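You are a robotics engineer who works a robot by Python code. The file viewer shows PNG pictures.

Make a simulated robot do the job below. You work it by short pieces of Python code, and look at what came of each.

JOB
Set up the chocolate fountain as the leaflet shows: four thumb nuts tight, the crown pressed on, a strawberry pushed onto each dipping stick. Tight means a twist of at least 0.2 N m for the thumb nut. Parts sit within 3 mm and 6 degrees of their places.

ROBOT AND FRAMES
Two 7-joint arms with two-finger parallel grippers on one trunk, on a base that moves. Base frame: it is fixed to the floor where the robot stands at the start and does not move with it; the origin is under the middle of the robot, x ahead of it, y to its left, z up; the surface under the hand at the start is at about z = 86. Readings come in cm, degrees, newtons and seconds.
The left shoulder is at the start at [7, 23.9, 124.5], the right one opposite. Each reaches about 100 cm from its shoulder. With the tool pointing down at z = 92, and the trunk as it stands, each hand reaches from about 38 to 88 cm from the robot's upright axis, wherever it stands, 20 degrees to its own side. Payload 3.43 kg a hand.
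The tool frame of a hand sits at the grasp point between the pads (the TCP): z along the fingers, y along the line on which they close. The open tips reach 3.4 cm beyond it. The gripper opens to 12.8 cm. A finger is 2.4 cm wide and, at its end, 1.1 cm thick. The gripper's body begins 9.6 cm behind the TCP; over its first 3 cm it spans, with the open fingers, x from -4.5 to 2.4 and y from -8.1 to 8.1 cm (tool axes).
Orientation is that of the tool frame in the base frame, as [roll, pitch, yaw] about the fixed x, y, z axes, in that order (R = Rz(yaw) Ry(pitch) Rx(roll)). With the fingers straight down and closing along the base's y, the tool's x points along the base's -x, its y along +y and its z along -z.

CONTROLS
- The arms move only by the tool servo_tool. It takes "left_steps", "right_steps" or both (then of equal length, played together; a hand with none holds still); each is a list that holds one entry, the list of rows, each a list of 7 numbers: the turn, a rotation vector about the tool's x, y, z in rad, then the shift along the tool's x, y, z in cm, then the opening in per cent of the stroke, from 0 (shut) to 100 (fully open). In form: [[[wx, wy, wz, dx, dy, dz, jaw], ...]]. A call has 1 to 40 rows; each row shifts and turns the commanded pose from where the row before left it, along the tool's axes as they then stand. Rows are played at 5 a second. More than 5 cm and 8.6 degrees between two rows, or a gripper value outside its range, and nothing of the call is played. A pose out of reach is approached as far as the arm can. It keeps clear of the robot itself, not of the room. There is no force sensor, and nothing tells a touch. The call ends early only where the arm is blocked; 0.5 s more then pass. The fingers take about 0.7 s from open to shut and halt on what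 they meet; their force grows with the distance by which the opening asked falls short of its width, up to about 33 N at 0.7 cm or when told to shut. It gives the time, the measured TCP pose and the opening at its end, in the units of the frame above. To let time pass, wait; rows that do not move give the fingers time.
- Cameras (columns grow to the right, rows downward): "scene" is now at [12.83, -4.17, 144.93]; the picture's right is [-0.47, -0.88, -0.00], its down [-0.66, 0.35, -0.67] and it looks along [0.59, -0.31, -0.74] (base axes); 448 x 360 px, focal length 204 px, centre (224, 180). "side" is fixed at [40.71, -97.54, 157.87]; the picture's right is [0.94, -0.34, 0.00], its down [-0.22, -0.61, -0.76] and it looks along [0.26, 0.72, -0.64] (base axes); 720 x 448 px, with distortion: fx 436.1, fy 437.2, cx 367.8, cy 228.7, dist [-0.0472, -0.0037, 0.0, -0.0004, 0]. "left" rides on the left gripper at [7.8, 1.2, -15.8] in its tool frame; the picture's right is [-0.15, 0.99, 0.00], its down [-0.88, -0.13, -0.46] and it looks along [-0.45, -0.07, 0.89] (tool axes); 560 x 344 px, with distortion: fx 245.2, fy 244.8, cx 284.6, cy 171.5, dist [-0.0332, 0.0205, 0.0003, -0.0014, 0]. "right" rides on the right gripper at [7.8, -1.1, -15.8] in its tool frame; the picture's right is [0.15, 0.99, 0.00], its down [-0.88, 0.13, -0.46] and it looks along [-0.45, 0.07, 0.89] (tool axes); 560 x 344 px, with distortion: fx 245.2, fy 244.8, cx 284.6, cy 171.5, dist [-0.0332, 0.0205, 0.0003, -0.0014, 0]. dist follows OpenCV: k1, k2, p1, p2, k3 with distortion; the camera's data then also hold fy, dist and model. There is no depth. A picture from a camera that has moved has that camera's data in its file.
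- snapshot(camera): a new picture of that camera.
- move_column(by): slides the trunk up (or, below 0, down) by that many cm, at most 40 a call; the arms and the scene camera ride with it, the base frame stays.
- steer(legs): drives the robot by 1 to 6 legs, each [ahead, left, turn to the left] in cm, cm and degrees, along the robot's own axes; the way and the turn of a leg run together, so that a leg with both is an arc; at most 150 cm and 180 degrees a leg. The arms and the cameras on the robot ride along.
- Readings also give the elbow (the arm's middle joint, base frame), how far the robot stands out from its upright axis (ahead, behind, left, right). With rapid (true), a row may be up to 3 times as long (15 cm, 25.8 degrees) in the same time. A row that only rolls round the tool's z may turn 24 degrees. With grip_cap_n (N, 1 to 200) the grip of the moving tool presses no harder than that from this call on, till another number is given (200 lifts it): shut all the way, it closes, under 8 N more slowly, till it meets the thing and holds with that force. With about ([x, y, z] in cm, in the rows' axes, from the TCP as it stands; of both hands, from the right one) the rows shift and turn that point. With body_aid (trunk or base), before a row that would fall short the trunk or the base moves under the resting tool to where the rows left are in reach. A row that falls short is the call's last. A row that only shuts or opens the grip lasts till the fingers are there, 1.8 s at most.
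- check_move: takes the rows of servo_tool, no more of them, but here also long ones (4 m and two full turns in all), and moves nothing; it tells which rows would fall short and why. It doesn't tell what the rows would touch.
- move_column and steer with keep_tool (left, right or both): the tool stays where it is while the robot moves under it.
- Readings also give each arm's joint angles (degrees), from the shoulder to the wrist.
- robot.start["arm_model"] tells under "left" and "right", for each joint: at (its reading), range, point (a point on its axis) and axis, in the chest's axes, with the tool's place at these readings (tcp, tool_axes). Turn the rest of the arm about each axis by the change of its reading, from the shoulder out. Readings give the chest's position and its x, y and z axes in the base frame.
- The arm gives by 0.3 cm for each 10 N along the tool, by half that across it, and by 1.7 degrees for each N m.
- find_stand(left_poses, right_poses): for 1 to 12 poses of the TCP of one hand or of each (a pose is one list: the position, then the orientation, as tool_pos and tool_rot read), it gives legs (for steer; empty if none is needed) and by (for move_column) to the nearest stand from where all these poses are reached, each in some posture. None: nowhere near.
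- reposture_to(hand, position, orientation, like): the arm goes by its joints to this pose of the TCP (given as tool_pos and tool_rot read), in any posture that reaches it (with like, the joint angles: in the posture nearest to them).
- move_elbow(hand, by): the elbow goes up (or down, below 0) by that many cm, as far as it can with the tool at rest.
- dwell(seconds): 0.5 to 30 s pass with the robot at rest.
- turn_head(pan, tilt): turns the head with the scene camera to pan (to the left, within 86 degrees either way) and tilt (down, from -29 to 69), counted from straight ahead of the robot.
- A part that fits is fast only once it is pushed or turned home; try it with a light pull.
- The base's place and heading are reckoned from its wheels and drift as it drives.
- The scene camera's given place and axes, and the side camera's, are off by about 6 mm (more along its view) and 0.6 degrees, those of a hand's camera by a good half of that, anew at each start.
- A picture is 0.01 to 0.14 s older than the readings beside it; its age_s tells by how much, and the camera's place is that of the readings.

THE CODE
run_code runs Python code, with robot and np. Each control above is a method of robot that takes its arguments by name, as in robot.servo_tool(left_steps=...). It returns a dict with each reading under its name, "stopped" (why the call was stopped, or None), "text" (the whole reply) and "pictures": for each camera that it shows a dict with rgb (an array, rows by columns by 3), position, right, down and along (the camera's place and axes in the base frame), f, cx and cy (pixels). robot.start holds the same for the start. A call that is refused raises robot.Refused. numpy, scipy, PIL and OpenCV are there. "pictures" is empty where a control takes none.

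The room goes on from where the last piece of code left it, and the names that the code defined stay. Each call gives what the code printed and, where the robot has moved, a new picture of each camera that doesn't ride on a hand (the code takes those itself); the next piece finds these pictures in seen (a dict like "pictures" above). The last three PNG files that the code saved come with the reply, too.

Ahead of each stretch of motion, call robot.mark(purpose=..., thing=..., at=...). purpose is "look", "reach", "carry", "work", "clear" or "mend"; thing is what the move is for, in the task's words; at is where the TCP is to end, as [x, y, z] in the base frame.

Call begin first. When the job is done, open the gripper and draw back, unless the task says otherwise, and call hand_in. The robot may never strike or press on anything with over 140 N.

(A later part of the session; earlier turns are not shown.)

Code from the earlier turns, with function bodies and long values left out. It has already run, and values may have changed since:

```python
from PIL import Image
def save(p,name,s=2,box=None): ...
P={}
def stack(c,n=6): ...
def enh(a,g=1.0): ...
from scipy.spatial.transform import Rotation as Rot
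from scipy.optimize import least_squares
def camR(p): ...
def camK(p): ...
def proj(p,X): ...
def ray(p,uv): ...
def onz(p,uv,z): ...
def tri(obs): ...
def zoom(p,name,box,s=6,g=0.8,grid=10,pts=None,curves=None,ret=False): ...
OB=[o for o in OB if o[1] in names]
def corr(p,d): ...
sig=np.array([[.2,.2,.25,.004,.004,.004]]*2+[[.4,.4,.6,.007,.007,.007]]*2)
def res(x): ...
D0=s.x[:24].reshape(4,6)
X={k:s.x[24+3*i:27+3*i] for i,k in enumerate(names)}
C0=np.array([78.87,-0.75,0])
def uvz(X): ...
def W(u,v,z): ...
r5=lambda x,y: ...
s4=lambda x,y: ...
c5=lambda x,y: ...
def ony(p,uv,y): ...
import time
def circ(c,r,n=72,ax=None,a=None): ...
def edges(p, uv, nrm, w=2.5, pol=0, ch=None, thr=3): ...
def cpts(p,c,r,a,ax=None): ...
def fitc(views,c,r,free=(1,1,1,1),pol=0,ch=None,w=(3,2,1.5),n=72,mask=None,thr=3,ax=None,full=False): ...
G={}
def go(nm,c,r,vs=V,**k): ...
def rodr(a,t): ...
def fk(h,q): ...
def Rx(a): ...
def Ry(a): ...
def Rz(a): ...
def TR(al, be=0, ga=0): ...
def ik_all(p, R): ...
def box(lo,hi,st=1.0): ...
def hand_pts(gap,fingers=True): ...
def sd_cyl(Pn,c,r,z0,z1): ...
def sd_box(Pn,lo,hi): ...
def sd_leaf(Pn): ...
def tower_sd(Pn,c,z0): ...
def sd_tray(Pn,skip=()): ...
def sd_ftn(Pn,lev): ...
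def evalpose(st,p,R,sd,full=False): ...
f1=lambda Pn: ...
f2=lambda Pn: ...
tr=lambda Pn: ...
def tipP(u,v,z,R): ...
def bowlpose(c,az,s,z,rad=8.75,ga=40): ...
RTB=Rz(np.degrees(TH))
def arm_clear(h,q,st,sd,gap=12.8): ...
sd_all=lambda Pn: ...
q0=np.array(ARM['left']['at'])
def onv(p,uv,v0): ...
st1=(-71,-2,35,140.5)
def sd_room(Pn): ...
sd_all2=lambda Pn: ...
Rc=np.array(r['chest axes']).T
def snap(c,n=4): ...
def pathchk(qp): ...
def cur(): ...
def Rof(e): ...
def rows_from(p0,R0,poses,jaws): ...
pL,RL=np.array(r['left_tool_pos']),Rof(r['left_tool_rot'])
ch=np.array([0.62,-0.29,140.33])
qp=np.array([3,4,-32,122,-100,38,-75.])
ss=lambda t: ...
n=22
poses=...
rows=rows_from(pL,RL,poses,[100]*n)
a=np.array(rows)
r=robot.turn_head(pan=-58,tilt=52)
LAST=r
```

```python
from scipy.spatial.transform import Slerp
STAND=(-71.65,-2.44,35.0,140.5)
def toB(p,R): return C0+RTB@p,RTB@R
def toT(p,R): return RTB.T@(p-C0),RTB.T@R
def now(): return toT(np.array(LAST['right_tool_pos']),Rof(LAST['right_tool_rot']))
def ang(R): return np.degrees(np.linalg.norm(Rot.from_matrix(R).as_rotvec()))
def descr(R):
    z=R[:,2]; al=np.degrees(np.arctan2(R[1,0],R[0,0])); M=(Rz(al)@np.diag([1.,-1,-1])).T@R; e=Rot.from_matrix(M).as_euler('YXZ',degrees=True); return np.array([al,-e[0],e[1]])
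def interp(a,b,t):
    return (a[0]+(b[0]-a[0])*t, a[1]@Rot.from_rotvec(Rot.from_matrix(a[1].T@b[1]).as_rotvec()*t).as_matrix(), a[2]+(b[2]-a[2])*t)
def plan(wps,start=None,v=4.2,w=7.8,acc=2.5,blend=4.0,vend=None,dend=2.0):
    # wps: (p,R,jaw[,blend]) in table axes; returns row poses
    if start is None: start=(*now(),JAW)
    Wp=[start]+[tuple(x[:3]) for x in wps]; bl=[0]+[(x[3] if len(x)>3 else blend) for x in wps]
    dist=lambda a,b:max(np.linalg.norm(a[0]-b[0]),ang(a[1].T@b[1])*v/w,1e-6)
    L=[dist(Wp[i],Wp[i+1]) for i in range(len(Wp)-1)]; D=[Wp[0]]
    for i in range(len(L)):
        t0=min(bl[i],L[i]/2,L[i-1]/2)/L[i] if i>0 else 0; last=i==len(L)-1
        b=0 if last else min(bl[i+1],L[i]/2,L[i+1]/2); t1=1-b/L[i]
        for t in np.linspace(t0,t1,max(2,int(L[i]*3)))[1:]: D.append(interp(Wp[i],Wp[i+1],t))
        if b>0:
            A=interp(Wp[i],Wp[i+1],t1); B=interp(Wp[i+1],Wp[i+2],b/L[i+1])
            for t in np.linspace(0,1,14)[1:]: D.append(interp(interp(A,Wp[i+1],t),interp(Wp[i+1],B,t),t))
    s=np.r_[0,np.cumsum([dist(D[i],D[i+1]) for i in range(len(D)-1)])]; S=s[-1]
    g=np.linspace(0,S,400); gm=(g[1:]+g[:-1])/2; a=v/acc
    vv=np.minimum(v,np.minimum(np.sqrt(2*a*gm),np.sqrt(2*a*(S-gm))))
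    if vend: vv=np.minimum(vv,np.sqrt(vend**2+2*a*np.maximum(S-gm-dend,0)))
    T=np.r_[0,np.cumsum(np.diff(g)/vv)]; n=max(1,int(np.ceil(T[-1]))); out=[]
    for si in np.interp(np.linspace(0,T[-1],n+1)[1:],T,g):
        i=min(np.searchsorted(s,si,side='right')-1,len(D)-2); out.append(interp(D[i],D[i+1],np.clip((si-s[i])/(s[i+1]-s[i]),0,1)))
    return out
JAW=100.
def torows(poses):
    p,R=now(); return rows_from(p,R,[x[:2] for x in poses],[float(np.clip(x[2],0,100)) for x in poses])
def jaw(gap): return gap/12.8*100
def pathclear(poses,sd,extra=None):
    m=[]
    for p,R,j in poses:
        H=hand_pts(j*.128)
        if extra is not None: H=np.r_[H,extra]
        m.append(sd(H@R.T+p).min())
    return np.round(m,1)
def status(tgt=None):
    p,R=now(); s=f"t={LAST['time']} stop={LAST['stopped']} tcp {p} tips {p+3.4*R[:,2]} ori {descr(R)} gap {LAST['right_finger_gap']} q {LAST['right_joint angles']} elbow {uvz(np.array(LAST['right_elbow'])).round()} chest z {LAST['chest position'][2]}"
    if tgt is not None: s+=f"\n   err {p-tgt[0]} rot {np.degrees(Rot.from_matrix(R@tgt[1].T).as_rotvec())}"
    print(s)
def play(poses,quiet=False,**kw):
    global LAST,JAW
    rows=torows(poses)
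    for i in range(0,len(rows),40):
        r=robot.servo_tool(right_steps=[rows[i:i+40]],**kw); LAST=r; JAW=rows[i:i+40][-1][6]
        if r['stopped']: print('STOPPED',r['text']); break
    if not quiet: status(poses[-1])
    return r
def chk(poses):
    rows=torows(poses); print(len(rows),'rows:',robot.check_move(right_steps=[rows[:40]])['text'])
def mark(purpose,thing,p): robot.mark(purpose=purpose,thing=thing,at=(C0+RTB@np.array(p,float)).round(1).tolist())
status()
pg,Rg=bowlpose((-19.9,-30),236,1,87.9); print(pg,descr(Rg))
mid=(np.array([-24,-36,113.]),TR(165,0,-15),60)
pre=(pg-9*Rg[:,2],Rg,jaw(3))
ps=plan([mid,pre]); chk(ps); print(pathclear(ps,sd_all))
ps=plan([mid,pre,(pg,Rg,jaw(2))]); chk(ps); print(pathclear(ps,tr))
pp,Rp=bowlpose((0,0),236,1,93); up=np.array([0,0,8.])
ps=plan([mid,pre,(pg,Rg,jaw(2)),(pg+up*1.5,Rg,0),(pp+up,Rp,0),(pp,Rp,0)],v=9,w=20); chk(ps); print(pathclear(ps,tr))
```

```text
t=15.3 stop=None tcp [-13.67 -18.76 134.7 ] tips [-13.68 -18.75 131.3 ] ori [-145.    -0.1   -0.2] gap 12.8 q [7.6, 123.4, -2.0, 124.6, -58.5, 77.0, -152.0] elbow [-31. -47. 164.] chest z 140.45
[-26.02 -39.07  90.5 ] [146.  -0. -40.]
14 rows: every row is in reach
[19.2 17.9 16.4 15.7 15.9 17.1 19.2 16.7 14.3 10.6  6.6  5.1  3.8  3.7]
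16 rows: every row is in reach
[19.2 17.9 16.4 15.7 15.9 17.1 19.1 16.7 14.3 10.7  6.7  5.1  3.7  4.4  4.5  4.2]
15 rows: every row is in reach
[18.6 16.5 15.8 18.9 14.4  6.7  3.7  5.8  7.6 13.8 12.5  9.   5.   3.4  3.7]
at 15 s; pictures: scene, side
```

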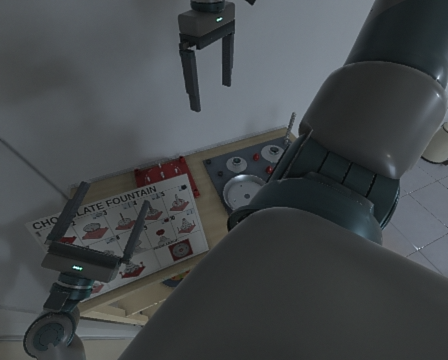

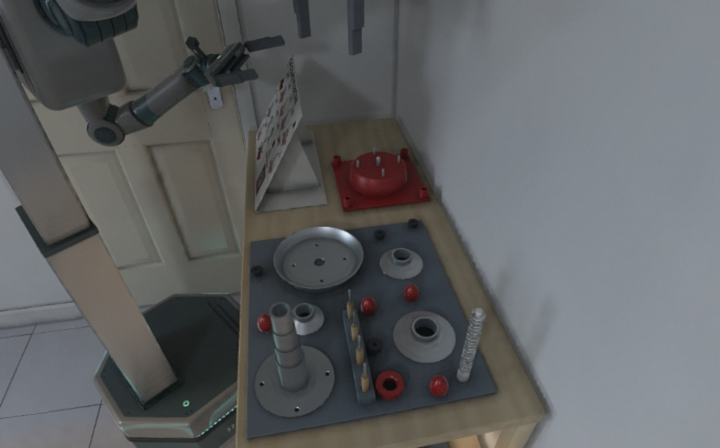

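```python
mid=(np.array([-24,-36,111.]),TR(160,0,-15),jaw(5))
mark('reach','bowl',pg)
play(plan([mid]))
VW={}
def view(name,n=4):
    p=snap('right',n); p['tcp']=now(); p['gap']=LAST['right_finger_gap']; VW[name]=p; return p
p=view('a1'); zoom(p,'r.png',(0,0,560,260),2.5,grid=20)
pB,RB=toB(*now()); print('cam in tool',RB.T@(p['position']-pB),(RB.T@camR(p)).round(4).T.tolist())
```

```text
t=19.0 stop=None tcp [-24.16 -36.1  111.03] tips [-23.87 -35.28 107.74] ori [160.1   0.  -14.9] gap 5.0 q [38.3, 128.3, -86.7, 136.2, -84.8, 27.9, -123.2] elbow [-44. -55. 159.] chest z 140.56
   err [-0.16 -0.1   0.03] rot [-0.09  0.03  0.1 ]
r.png px = -0.3 + x/2.5, -0.3 + y/2.5
cam in tool [  7.63  -1.18 -15.81] [[0.1473, 0.9891, -0.0014], [-0.8803, 0.1304, -0.4561], [-0.4509, 0.0684, 0.8899]]
at 19 s; pictures: scene, side, r.png
```

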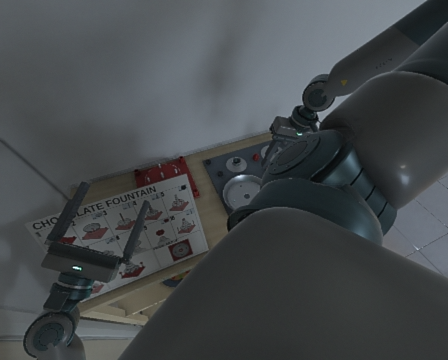

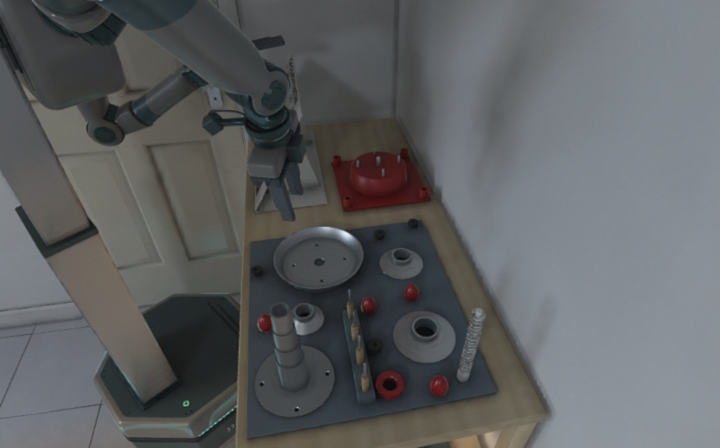

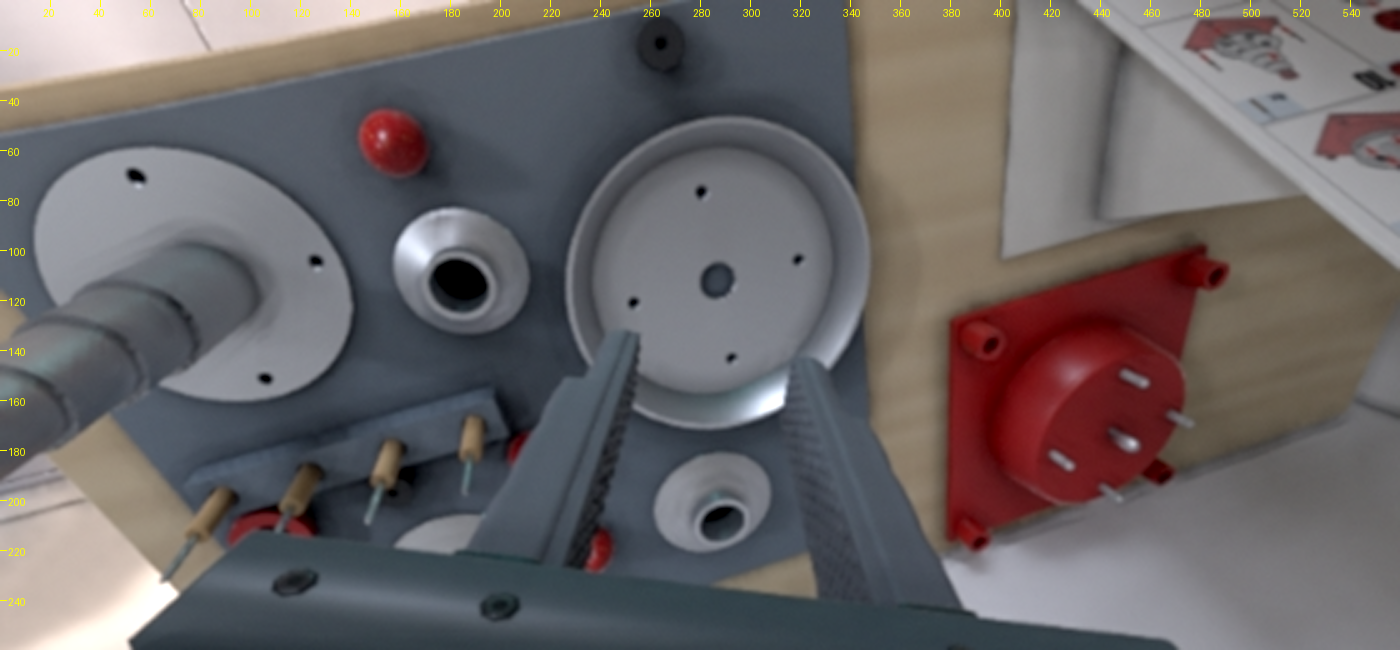

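```python
def mount_from(p,pos,rot):
    R=Rof(rot); return R.T@(p['position']-np.array(pos)),R.T@camR(p)
ms=[mount_from(P['right'],[38.0,-46.88,118.63],[179.9,-0.1,-179.9]),mount_from(robot.start['pictures'].get('right',P['right']),[38.04,-46.86,118.65],[179.9,-.1,-179.9]),mount_from(P['right_b'],[37.96,-46.78,134.54],[179.8,-.1,-179.9]),mount_from(P['r1'],[62.35,-17.05,134.7],[179.8,-.1,-154.3])]
for m in ms: print(m[0],Rot.from_matrix(ms[0][1].T@m[1]).as_rotvec()*57.3)
MT=np.mean([m[0] for m in ms],0); MR=Rot.from_matrix([m[1] for m in ms]).mean().as_matrix(); print(MT,MR.round(4))
def Tcam(p):  # camera dict expressed in table axes
    q=dict(p); q['position']=RTB.T@(p['position']-C0); q['right'],q['down'],q['along']=(RTB.T@camR(p)).T; return q
def tcp_of(p):
    R=camR(p)@MR.T; return toT(p['position']-R@MT,R)
print(tcp_of(VW['a1'])[0],descr(tcp_of(VW['a1'])[1]))
for i in range(3):
    q=robot.snapshot(camera='right')['pictures']['right']; print(q['position'],q['along'].tolist())
RED=[1,-1,0]
FE={'bowlrim':(uvz(G['bowlrim'][:3]),10.0,1,None),'flange':(uvz(G['flange'][:3]),7.0,1,None),'Tin':(uvz(G['Tin'][:3]),1.2,-1,None),'crown':(uvz(G['crown'][:3]),2.45,1,RED),'bC':(uvz(X['bC']),1.05,-1,None)}
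for k in ('tierL','tierM','tierS'):
    FE[k+'skirt']=(uvz(G[k+'skirt'][:3]),G[k+'skirt'][3],1,None); FE[k+'in']=(uvz(G[k+'in'][:3]),G[k+'in'][3],-1,None)
for k in ('bN','bF','bL','bR','tN','tF','tL','tR','n1','n2','n3','n4'): FE[k]=(uvz(X[k]),.36,-1,None)
for k in ('kNL','kNR','kFL','kFR'): FE[k]=(uvz(X[k]),.65,-1,[1,0,0])
def cobs(p,c,r,pol,ch,w=(3,2,1.5),n=60,thr=2,minin=.45):
    uv0=proj(p,c)[0]; Hh,Wd=p['rgb'].shape[:2]
    if not(3<uv0[0]<Wd-3 and 3<uv0[1]<Hh-3) or (c-p['position'])@p['along']<1: return None
    try: x,E,rr=fitc([p],c,r,free=(1,1,0,1),pol=pol,ch=ch,w=w,n=n,thr=thr,full=True)
    except Exception as e: return None
    inl=(abs(rr)<.4).sum()/n; sc=p['f']/((c-p['position'])@p['along'])
    if inl<minin or abs(x[3]-r)*sc>.9: return None
    return proj(p,x[:3])[0],x,inl
DM={'left':D0[0],'right':D0[1],'side':D0[2],'scene':D0[3]}
OLD={'side':('side',P['side']),'left':('left',P['left']),'left_b':('left',P['left_b']),'right':('right',P['right']),'right_b':('right',P['right_b']),'scene2':('scene',P['scene2']),'scene':('scene',P['scene'])}
VW['r1']=P['r1']
for nm in ('r1','a1'):
    p=Tcam(corr(VW[nm],DM['right'])); zoom(p,nm+'.png',(60,0,520,230),3,curves=[proj(p,circ(f[0],f[1],40 if f[1]>1.5 else 8)) for f in FE.values()])
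```

```text
[  7.8   -1.06 -15.78] [0. 0. 0.]
[  7.81  -1.04 -15.78] [-0.04 -0.06 -0.03]
[  7.63  -1.22 -15.75] [-0.08 -0.03  0.05]
[  7.81  -1.11 -15.55] [-0.02  0.01 -0.23]
[  7.76  -1.11 -15.71] [[ 0.15 -0.88 -0.45]
 [ 0.99  0.13  0.07]
 [-0.   -0.46  0.89]]
[-24.05 -36.21 111.13] [160.17   0.08 -14.98]
[ 39.99 -33.29 126.01] [0.5375, 0.0374, -0.8424]
[ 39.99 -33.29 126.01] [0.5375, 0.0374, -0.8424]
[ 39.99 -33.29 126.01] [0.5375, 0.0374, -0.8424]
r1.png px = 59.6667 + x/3, -0.333333 + y/3
a1.png px = 59.6667 + x/3, -0.333333 + y/3
at 19 s; pictures: r1.png, a1.png
```

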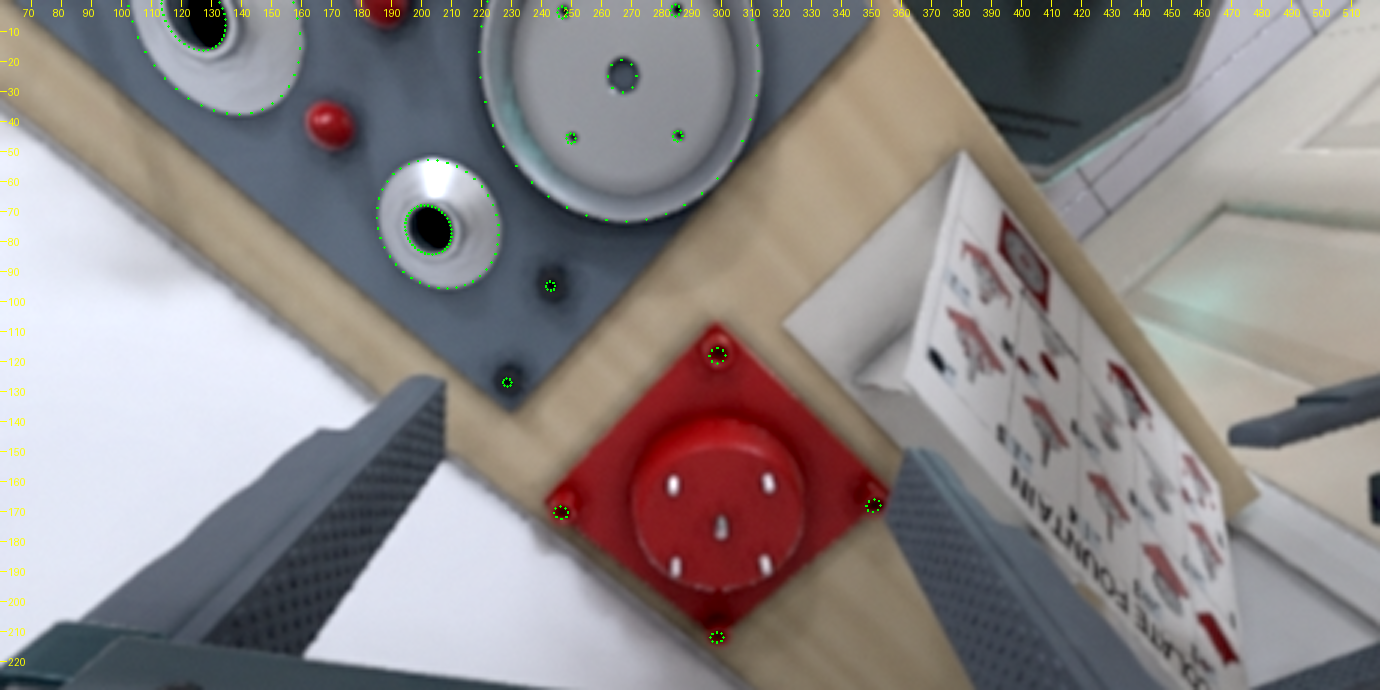

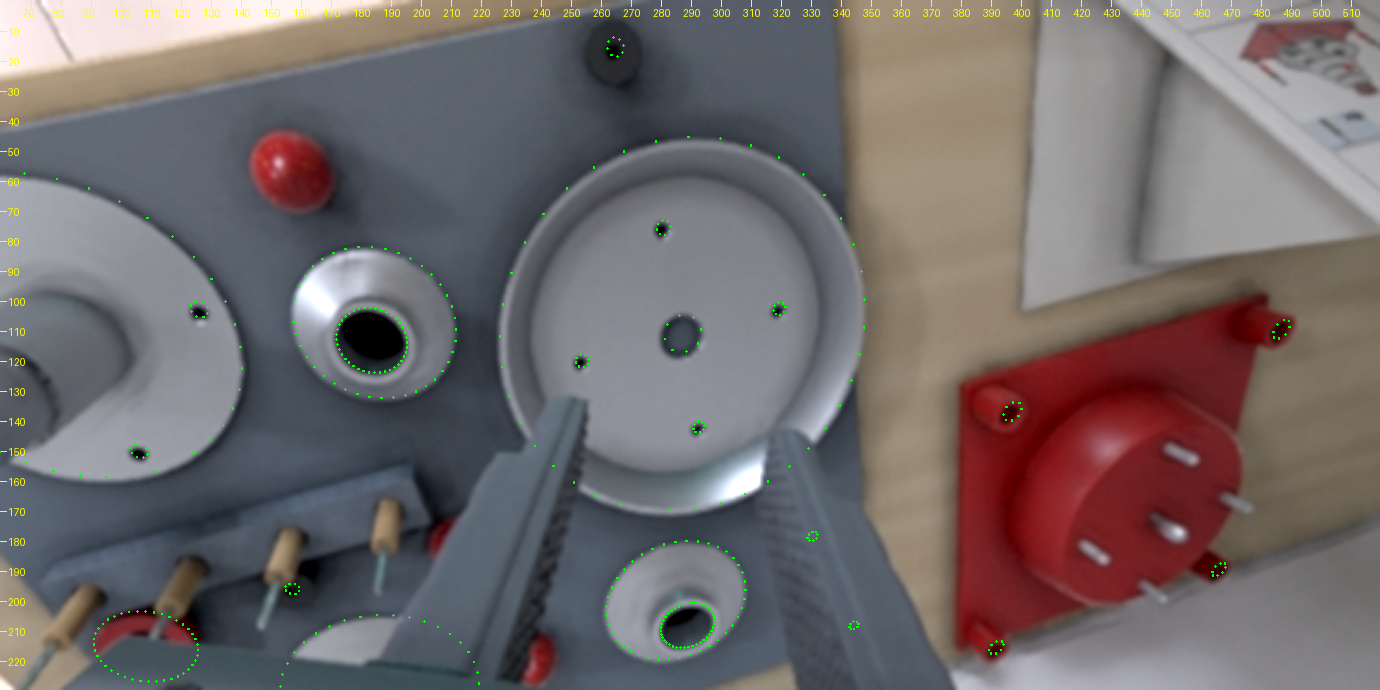

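```python
MT0=np.array([7.8,-1.08,-15.79]); MR0=MR.copy()
OLD['r1']=('right',P['r1'])
P['right']['tcp']=toT(np.array([38.02,-46.87,118.64]),Rof([179.9,-.1,-179.9])); P['right_b']['tcp']=toT(np.array([37.96,-46.78,134.54]),Rof([179.8,-.1,-179.9])); P['r1']['tcp']=toT(np.array([62.35,-17.05,134.7]),Rof([179.8,-.1,-154.3]))
BV={}  # name -> dict(p=table-frame camera, kind, pre(before drive), obs{feat:(uv,sigma)})
def addview(nm,p,kind,pre,feats=None,manual=None,pc=None):
    pt=Tcam(p); pc=pc or corr(pt,DM[kind]); obs={}
    for k,(c,r,pol,ch) in FE.items():
        if feats is not None and k not in feats: continue
        small=r<.7; o=cobs(pc,c,r,pol,ch,w=(2,1.5,1.2) if small else (3,2,1.5),minin=.6 if small else .45)
        if o is not None and np.linalg.norm(o[0]-proj(pc,c)[0])<3: obs[k]=(o[0],.3 if small else .15)
    if manual: obs.update(manual)
    BV[nm]=dict(p=pt,kind=kind,pre=pre,obs=obs,raw=p); return list(obs)
for nm,(kind,p) in OLD.items():
    man={k:(v,.45) for c,k,v in OB if c==nm and k[0] in 'smpd' and k not in('s1','s2','s3','s4')}
    print(nm,addview(nm,p,kind,nm!='r1',manual=man))
print(addview('a1',VW['a1'],'right',False))
MAP={k:np.array(f[0]) for k,f in FE.items()}; MAP.update({k:uvz(X[k]) for k in X if k not in MAP})
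def setpose(p,pos,R):
    q=dict(p); q['position']=np.array(pos); q['right'],q['down'],q['along']=R.T; return q
def BA(sp=.1,sr=.1,show=True):
    global DM,DRIFT
    kinds=['left','right','side','scene']; vs=list(BV); fs=sorted({k for v in vs for k in BV[v]['obs'] if sum(k in BV[u]['obs'] for u in vs)>1})
    def unpack(x): return x[:24].reshape(4,6),x[24:27],x[27:27+6*len(vs)].reshape(-1,6),x[27+6*len(vs):].reshape(-1,3)
    def cam(v,D,dr,e):
        b=BV[v]; q=corr(b['p'],D[kinds.index(b['kind'])]); R=Rot.from_rotvec(e[3:]).as_matrix()@camR(q); pos=q['position']+e[:3]
        if b['pre']: Rd=Rz(dr[2]); R=Rd@R; pos=Rd@(pos-[-72,0,0])+[-72,0,0]+np.r_[dr[:2],0]
        return setpose(q,pos,R)
    idx={v:[(fs.index(k),*o) for k,o in BV[v]['obs'].items() if k in fs] for v in vs}
    idx={v:(np.array([a[0] for a in L]),np.array([a[1] for a in L]),np.array([a[2] for a in L])) for v,L in idx.items()}
    def f(x):
        D,dr,E,Xs=unpack(x); r=[((proj(cam(v,D,dr,E[i]),Xs[idx[v][0]])-idx[v][1])/idx[v][2][:,None]).ravel() for i,v in enumerate(vs)]
        r=np.concatenate(r); r=np.sign(r)*np.sqrt(4*np.log1p(r*r/4))
        return np.r_[r,(D/sig).ravel(),dr/[.4,.4,.3],(E/np.r_[[sp]*3,[np.radians(sr)]*3]).ravel()]
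    x0=np.r_[np.array([DM[k] for k in kinds]).ravel(),DRIFT,np.concatenate([BV[v].get('e',np.zeros(6)) for v in vs]),np.concatenate([MAP[k] for k in fs])]
    s=least_squares(f,x0,x_scale='jac',max_nfev=25); D,DRIFT,E,Xs=unpack(s.x); DM={k:D[i] for i,k in enumerate(kinds)}
    for i,k in enumerate(fs):
        MAP[k]=Xs[i]
        if k in FE: FE[k]=(Xs[i],*FE[k][1:])
    sd_=np.sqrt(np.diag(np.linalg.inv(s.jac.T@s.jac)))
    print('right mount',DM['right'][:3],np.degrees(DM['right'][3:]),'sd',sd_[6:9],np.degrees(sd_[9:12]),'drift',DRIFT)
    for i,v in enumerate(vs):
        BV[v]['e']=E[i]; BV[v]['q']=cam(v,D,DRIFT,E[i]); rr=proj(BV[v]['q'],Xs[idx[v][0]])-idx[v][1]
        if show: print(v,len(rr),'med px',np.median(np.linalg.norm(rr,axis=1)).round(2),'e',E[i][:3],np.degrees(E[i][3:]),[fs[j] for j,a in zip(idx[v][0],rr) if np.linalg.norm(a)>1])
DRIFT=np.zeros(3); t0=time.time(); BA(); print(time.time()-t0)
for k in MAP: print(k,MAP[k])
vs=[BV[v]['q'] for v in BV]
print('rim',fitc(vs,MAP['bowlrim'],10,pol=1))
for r0 in (7.6,7.9,8.2): print('floor',r0,fitc([BV[v]['q'] for v in ('a1','left','r1','side')],[*MAP['bowlrim'][:2],86.9],r0,w=(1.5,1.2,1)))
zoom(VW['a1'],'r.png',(220,40,355,180),8,g=1)
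zoom(P['side'],'s.png',(265,215,370,300),10,g=1)
```

```text
side ['bowlrim', 'flange', 'Tin', 'crown', 'bC', 'tierLskirt', 'tierLin', 'tierMskirt', 'tierMin', 'tierSskirt', 'tierSin', 'bN', 'bF', 'bL', 'bR', 'tN', 'tF', 'tL', 'tR', 'n1', 'n2', 'n3', 'n4', 'kNL', 'kNR', 'kFL', 'kFR', 'mNL', 'mFL', 'mFR', 'mNR', 'sN', 'sF', 'sL', 'sR', 'sC', 'd1', 'd3', 'd4', 'pNL', 'pNR']
left ['bowlrim', 'tierLskirt', 'tierLin', 'tierMskirt', 'tierMin', 'tierSskirt', 'tierSin', 'bN', 'bF', 'bL', 'bR', 'n2', 'n3', 'n4', 'kNL', 'kNR', 'kFL', 'kFR', 'mFL', 'mFR', 'sN', 'sF', 'sL', 'sR', 'sC', 'pNR', 'pNL', 'd1']
left_b ['bowlrim', 'flange', 'crown', 'bC', 'tierLskirt', 'tierLin', 'tierMskirt', 'tierMin', 'tierSskirt', 'tierSin', 'bN', 'bF', 'bL', 'bR', 'tF', 'tL', 'n2', 'n3', 'n4', 'kNL', 'kNR', 'kFL', 'kFR']
right ['bowlrim', 'flange', 'Tin', 'crown', 'bC', 'tierLskirt', 'tierLin', 'tierMskirt', 'tierSskirt', 'tierSin', 'bF', 'bR', 'tN', 'tL', 'tR', 'n1', 'n2', 'n4', 'kNL', 'd4', 'd3', 'd2', 'd1']
right_b ['bowlrim', 'flange', 'Tin', 'crown', 'bC', 'tierLskirt', 'tierLin', 'tierMskirt', 'tierMin', 'tierSskirt', 'tierSin', 'bN', 'bF', 'bR', 'tN', 'tL', 'tR', 'n1', 'n2', 'n4', 'kNL']
scene2 ['bowlrim', 'flange', 'bC', 'tierLskirt', 'tierLin', 'tierMskirt', 'tierMin', 'tierSskirt', 'tierSin', 'bN', 'bF', 'bL', 'bR', 'tN', 'tF', 'tL', 'n1', 'n2', 'n3', 'n4', 'kNR', 'kFL', 'kFR', 'mNL', 'mFL', 'd2']
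scene ['bowlrim', 'flange', 'Tin', 'crown', 'bC', 'tierLskirt', 'tierLin', 'tierMskirt', 'tierMin', 'tierSskirt', 'tierSin', 'bN', 'bF', 'bL', 'bR', 'tN', 'tF', 'tL', 'tR', 'n1', 'n2', 'n3', 'n4', 'kNL', 'kNR', 'kFR', 'mNL', 'mFL', 'mNR', 'd2', 'd4']
r1 ['bowlrim', 'bC', 'tierLskirt', 'tierLin', 'tierMskirt', 'tierMin', 'bN', 'bF', 'bL', 'bR', 'n2', 'n3', 'kNL', 'kNR', 'kFL', 'kFR']
['bowlrim', 'flange', 'tierMskirt', 'tierMin', 'tierSskirt', 'tierSin', 'bN', 'bF', 'bL', 'bR', 'tN', 'tF', 'tL', 'n1', 'n4', 'kNL', 'kNR', 'kFL', 'kFR']
right mount [ 0.01 -0.12 -0.15] [-0.13 -0.01 -0.37] sd [0.13 0.12 0.16] [0.1  0.11 0.12] drift [-0.04 -0.13  0.13]
side 41 med px 0.11 e [ 0.    0.01 -0.03] [-0.03  0.03 -0.02] []
left 28 med px 0.09 e [ 0.02 -0.05  0.03] [ 0.02 -0.01 -0.04] ['n3']
left_b 23 med px 0.07 e [0.01 0.02 0.04] [-0.02  0.01  0.03] []
right 23 med px 0.11 e [-0.04 -0.04 -0.05] [ 0.02 -0.04  0.  ] []
right_b 21 med px 0.07 e [-0.01  0.07 -0.  ] [-0.03  0.03  0.08] []
scene2 26 med px 0.17 e [-0.01 -0.03 -0.06] [ 0.    0.06 -0.  ] ['n2']
scene 31 med px 0.2 e [0.02 0.02 0.01] [-0.04 -0.01 -0.01] ['n2', 'kNL']
r1 16 med px 0.1 e [0.04 0.02 0.07] [ 0.03 -0.05 -0.06] []
a1 19 med px 0.09 e [-0.04 -0.01 -0.01] [0.   0.04 0.04] []
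7.2109434604644775
bowlrim [-20.01 -30.17  89.1 ]
flange [-27.33 -58.48  87.05]
Tin [-27.29 -58.46 106.12]
crown [-11.24 -63.26  88.34]
bC [-20.03 -30.16  86.94]
tierLskirt [ -2.22 -53.82  86.77]
tierLin [ -2.21 -53.82  89.38]
tierMskirt [ -1.83 -33.83  86.71]
tierMin [ -1.81 -33.82  89.34]
tierSskirt [-24.52 -45.44  86.77]
tierSin [-24.51 -45.44  89.41]
bN [-25.84 -30.14  86.9 ]
bF [-14.25 -30.18  86.87]
bL [-20.03 -24.36  86.87]
bR [-20.07 -35.95  86.88]
tN [-33.16 -58.46  86.98]
tF [-21.55 -58.58  87.  ]
tL [-27.34 -52.66  87.06]
tR [-27.42 -64.29  86.94]
n1 [-34.   -31.06  88.22]
n2 [ -4.82 -24.26  88.16]
n3 [  4.18 -21.78  88.19]
n4 [-12.16 -54.93  88.25]
kNL [-10.56  10.11  89.24]
kNR [-10.39 -10.52  89.14]
kFL [10.09 10.2  89.28]
kFR [ 10.2  -10.41  89.21]
T [-27.27 -58.27 106.17]
aug [  2.19 -63.19 104.84]
d1 [-15.51 -48.01  96.62]
d2 [-15.72 -53.16  96.75]
d3 [-15.49 -58.34  96.48]
d4 [-15.51 -63.59  96.41]
mFL [  7.07 -19.51  86.05]
mFR [  6.96 -67.43  86.53]
mNL [-35.79 -19.63  86.17]
mNR [-35.65 -67.4   86.49]
pNL [-12.03  11.83  86.46]
pNR [-11.84 -12.02  86.82]
s1 [-32.12 -45.87  88.06]
s2 [-11.59 -45.45  87.94]
s3 [ -2.11 -43.78  87.97]
s4 [ -2.87 -65.03  87.87]
sC [-0.07 -0.1  94.09]
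sF [ 5.63 -0.08 93.62]
sL [-0.12  5.84 93.53]
sN [-5.85 -0.04 93.56]
sR [-0.07 -5.93 93.79]
tierL [ -2.25 -53.7   89.33]
tierM [ -1.82 -33.65  89.4 ]
tierS [-24.43 -45.23  89.39]
rim (array([-20.01, -30.16,  89.11,  10.03]), (555, 519, 0.12))
floor 7.6 (array([-20.  , -30.43,  86.69,   7.58]), (86, 52, 0.31))
floor 7.9 (array([-20.02, -30.16,  87.08,   8.18]), (220, 159, 0.22))
floor 8.2 (array([-20.02, -30.16,  87.08,   8.18]), (217, 162, 0.22))
r.png px = 219.562 + x/8, 39.5625 + y/8
s.png px = 264.55 + x/10, 214.55 + y/10
at 19 s; pictures: r.png, s.png
```

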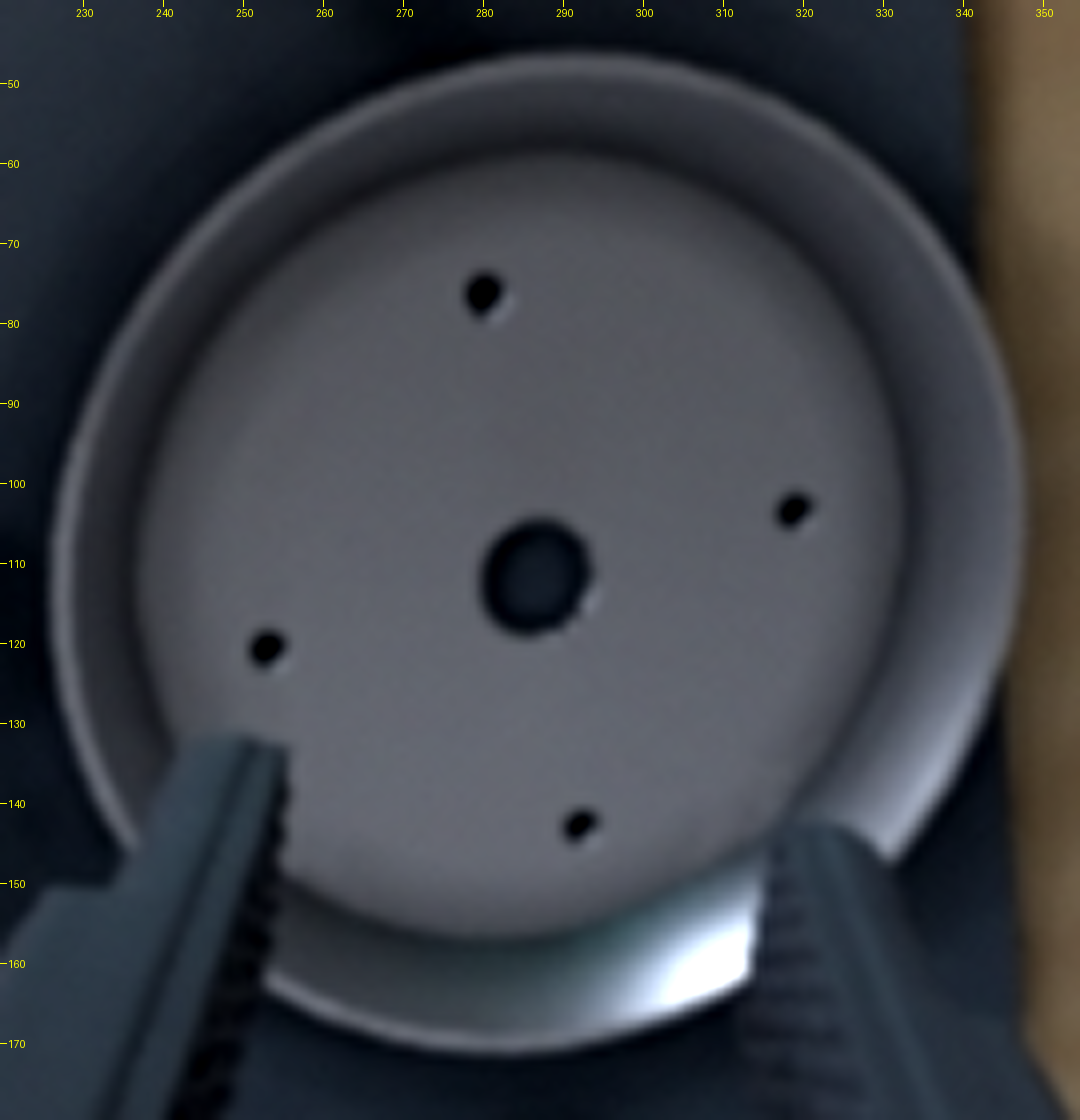

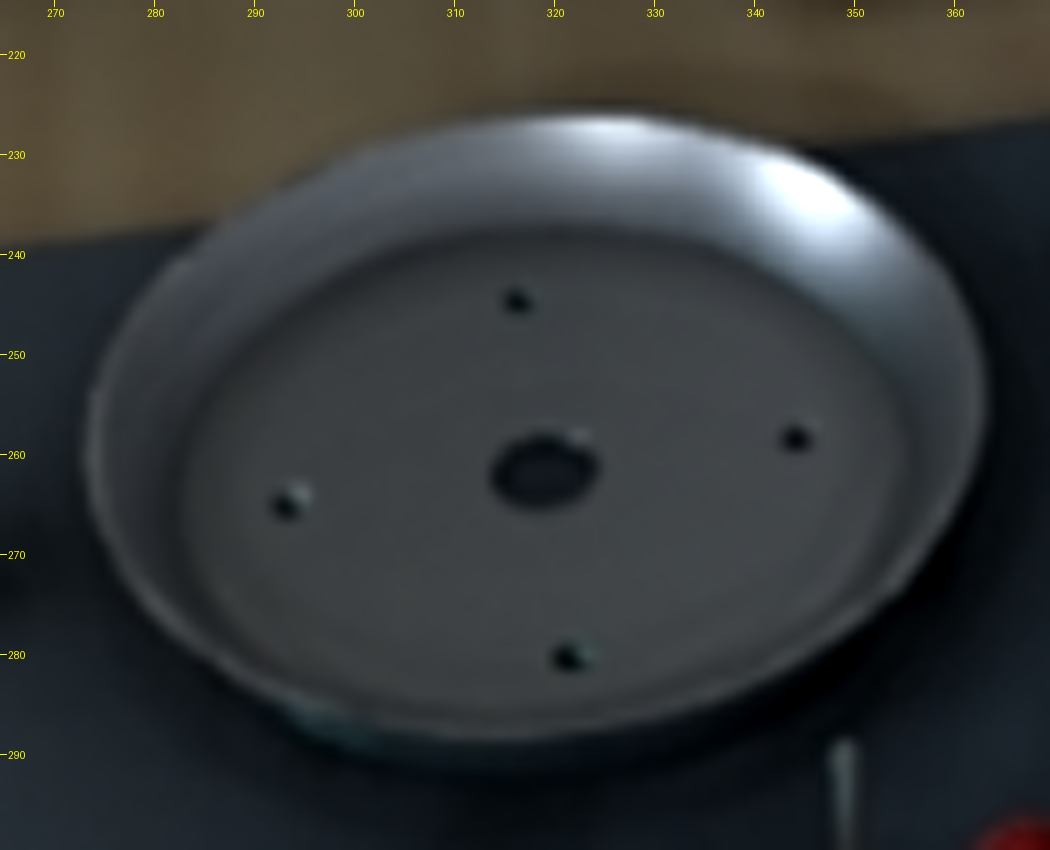

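```python
print('rim in',fitc([BV[v]['q'] for v in ('a1','left','r1','right')],MAP['bowlrim'],9.6,free=(0,0,0,1),pol=-1,w=(1.5,1.2,1)))
def toolcam(p=None):  # calibrated camera in tool axes
    q=setpose(p or VW['a1'],MT0,MR0); return corr(q,DM['right'])
def fing(gap):
    L=[]
    for s in (1,-1):
        g=s*gap/2
        L+=[np.linspace([1.2,g,3.4],[-1.2,g,3.4],14),np.linspace([1.2,g,3.4],[1.2,g,-4],30),np.linspace([-1.2,g,3.4],[-1.2,g,-4],30),np.linspace([1.2,g,3.4],[1.2,g+s*1.1,3.4],6),np.linspace([1.2,g+s*1.1,3.4],[1.2,g+s*1.1,0],12)]
    return np.concatenate(L)
zoom(VW['a1'],'r.png',(210,115,360,205),9,curves=[proj(toolcam(),fing(5.0))])
a=zoom(P['r1'],'',(160,110,225,190),10,curves=[proj(toolcam(),fing(12.8))],ret=True); b=zoom(P['r1'],'',(340,135,405,215),10,curves=[proj(toolcam(),fing(12.8))],ret=True)
def hcat(ims,name):
    im=Image.new('RGB',(sum(i.width for i in ims),max(i.height for i in ims))); x=0
    for i in ims: im.paste(i,(x,0)); x+=i.width
    im.save(name)
hcat([a,b],'s.png')
```

```text
rim in (array([-20.01, -30.17,  89.1 ,   9.64]), (175, 133, 0.26))
r.png px = 209.556 + x/9, 114.556 + y/9
at 19 s; pictures: r.png, s.png
```

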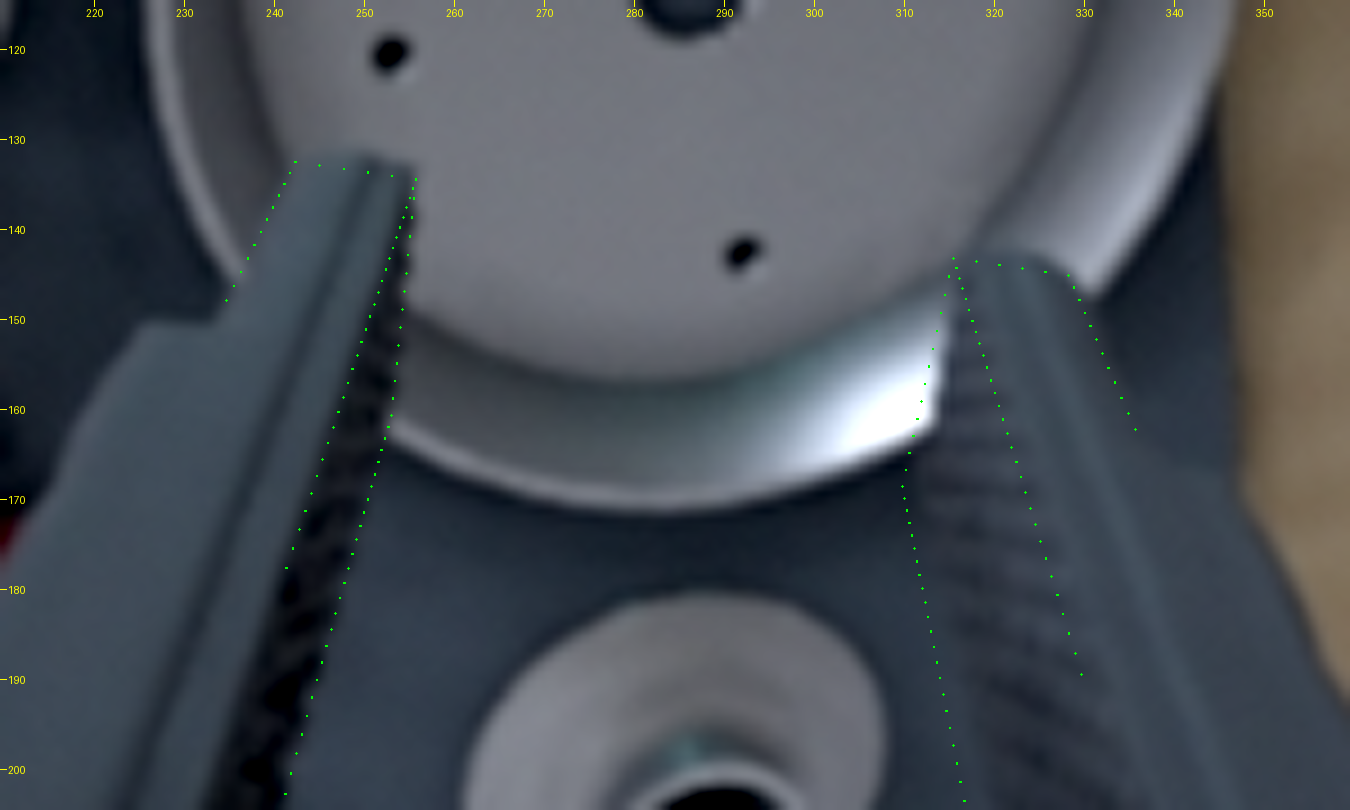

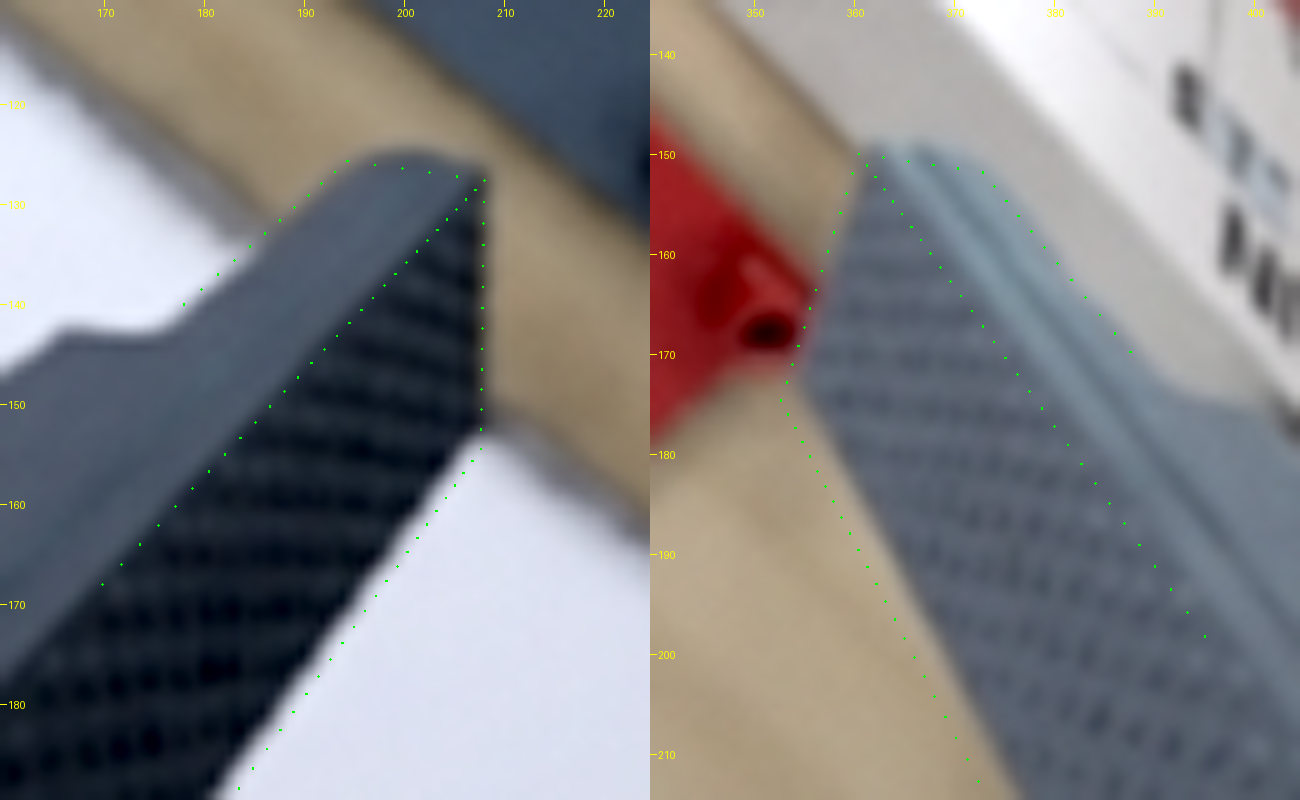

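```python
FT=np.array([[1.2,-2.5,3.4],[1.2,2.5,3.4],[1.2,-6.4,3.4],[-1.2,-6.4,3.4],[1.2,6.4,3.4],[-1.2,6.4,3.4]]); FU=np.array([(255.9,133.2),(316.2,142.1),(208.5,126.35),(208.35,152.35),(361.35,148.65),(354.55,172.35)])
def BA(sp=.1,sr=.1,show=True,showall=False):
    global DM,DRIFT
    kinds=['left','right','side','scene']; vs=list(BV); fs=sorted({k for v in vs for k in BV[v]['obs'] if sum(k in BV[u]['obs'] for u in vs)>1})
    def unpack(x): return x[:24].reshape(4,6),x[24:27],x[27:27+6*len(vs)].reshape(-1,6),x[27+6*len(vs):].reshape(-1,3)
    def cam(v,D,dr,e):
        b=BV[v]; q=corr(b['p'],D[kinds.index(b['kind'])]); R=Rot.from_rotvec(e[3:]).as_matrix()@camR(q); pos=q['position']+e[:3]
        if b['pre']: Rd=Rz(dr[2]); R=Rd@R; pos=Rd@(pos-[-72,0,0])+[-72,0,0]+np.r_[dr[:2],0]
        return setpose(q,pos,R)
    idx={v:[(fs.index(k),*o) for k,o in BV[v]['obs'].items() if k in fs] for v in vs}
    idx={v:(np.array([a[0] for a in L]),np.array([a[1] for a in L]),np.array([a[2] for a in L])) for v,L in idx.items()}
    tc=setpose(VW['a1'],MT0,MR0)
    def f(x):
        D,dr,E,Xs=unpack(x); r=[((proj(cam(v,D,dr,E[i]),Xs[idx[v][0]])-idx[v][1])/idx[v][2][:,None]).ravel() for i,v in enumerate(vs)]
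        r=np.concatenate(r); r=np.sign(r)*np.sqrt(4*np.log1p(r*r/4))
        return np.r_[r,(D/sig).ravel(),dr/[.4,.4,.3],(E/np.r_[[sp]*3,[np.radians(sr)]*3]).ravel(),((proj(corr(tc,D[1]),FT)-FU)/.6).ravel()]
    x0=np.r_[np.array([DM[k] for k in kinds]).ravel(),DRIFT,np.concatenate([BV[v].get('e',np.zeros(6)) for v in vs]),np.concatenate([MAP[k] for k in fs])]
    s=least_squares(f,x0,x_scale='jac',max_nfev=15); D,DRIFT,E,Xs=unpack(s.x); DM={k:D[i] for i,k in enumerate(kinds)}
    for i,k in enumerate(fs):
        MAP[k]=Xs[i]
        if k in FE: FE[k]=(Xs[i],*FE[k][1:])
    sd_=np.sqrt(np.diag(np.linalg.inv(s.jac.T@s.jac)))
    print('right mount',DM['right'][:3],np.degrees(DM['right'][3:]),'sd',sd_[6:9],np.degrees(sd_[9:12]),'drift',DRIFT,'finger res',(proj(toolcam(),FT)-FU).round(1).tolist())
    for i,v in enumerate(vs):
        BV[v]['e']=E[i]; BV[v]['q']=cam(v,D,DRIFT,E[i]); rr=proj(BV[v]['q'],Xs[idx[v][0]])-idx[v][1]
        if showall or (show and not BV[v]['pre']):
            ex=''
            if 'tcp' in BV[v]['raw']: a,b=est(BV[v]['q']); t=BV[v]['raw']['tcp']; ex=f"| est-reading {a-t[0]} {np.degrees(Rot.from_matrix(b@t[1].T).as_rotvec())}"
            print(v,len(rr),'med px',np.median(np.linalg.norm(rr,axis=1)).round(2),'e',E[i][:3],np.degrees(E[i][3:]),[fs[j] for j,a in zip(idx[v][0],rr) if np.linalg.norm(a)>1],ex)
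def est(q):
    tc=toolcam(); R=camR(q)@camR(tc).T; return q['position']-R@tc['position'],R
BA()
def bowlgrasp(): 
    z=87.7; return bowlpose(MAP['bowlrim'][:2],236,1,z,rad=9.82-(89.1-z)*.651,ga=33)
pg,Rg=bowlgrasp(); pre=(pg-4.5*Rg[:,2],Rg,jaw(1.4))
ps=plan([(pg-10*Rg[:,2]+[1,1.5,2],Rg@Rx(5),jaw(2.5)),pre]); chk(ps); print(pathclear(ps,sd_all))
mark('reach','bowl',pg); play(ps)
p=view('a2'); zoom(p,'r.png',(60,0,520,240),3,grid=20)
```

```text
right mount [-0.04 -0.   -0.09] [-0.14 -0.04 -0.36] sd [0.05 0.04 0.07] [0.1  0.11 0.1 ] drift [-0.03 -0.14  0.12] finger res [[0.6, -0.3], [0.2, -0.4], [0.0, -0.4], [-0.2, 0.7], [0.1, -0.2], [-0.9, 0.9]]
r1 16 med px 0.09 e [ 0.03 -0.03  0.07] [-0.   -0.05 -0.06] [] | est-reading [ 0.05 -0.06 -0.17] [-0.06 -0.08  0.12]
a1 19 med px 0.09 e [-0.03  0.03 -0.02] [0.02 0.03 0.05] [] | est-reading [ 0.11 -0.08 -0.  ] [ 0.07 -0.07  0.12]
7 rows: every row is in reach
[14.7 13.1  9.1  6.4  5.7  4.9  4. ]
t=21.3 stop=None tcp [-27.13 -41.11  94.08] tips [-26.1  -39.57  91.23] ori [145.8  -0.1 -33. ] gap 1.34 q [83.3, 129.3, -139.9, 117.1, -66.4, 14.8, -159.5] elbow [-53. -61. 141.] chest z 140.24
   err [ 0.12  0.05 -0.25] rot [ 0.06  0.08 -0.2 ]
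r.png px = 59.6667 + x/3, -0.333333 + y/3
at 21 s; pictures: scene, side, r.png
```

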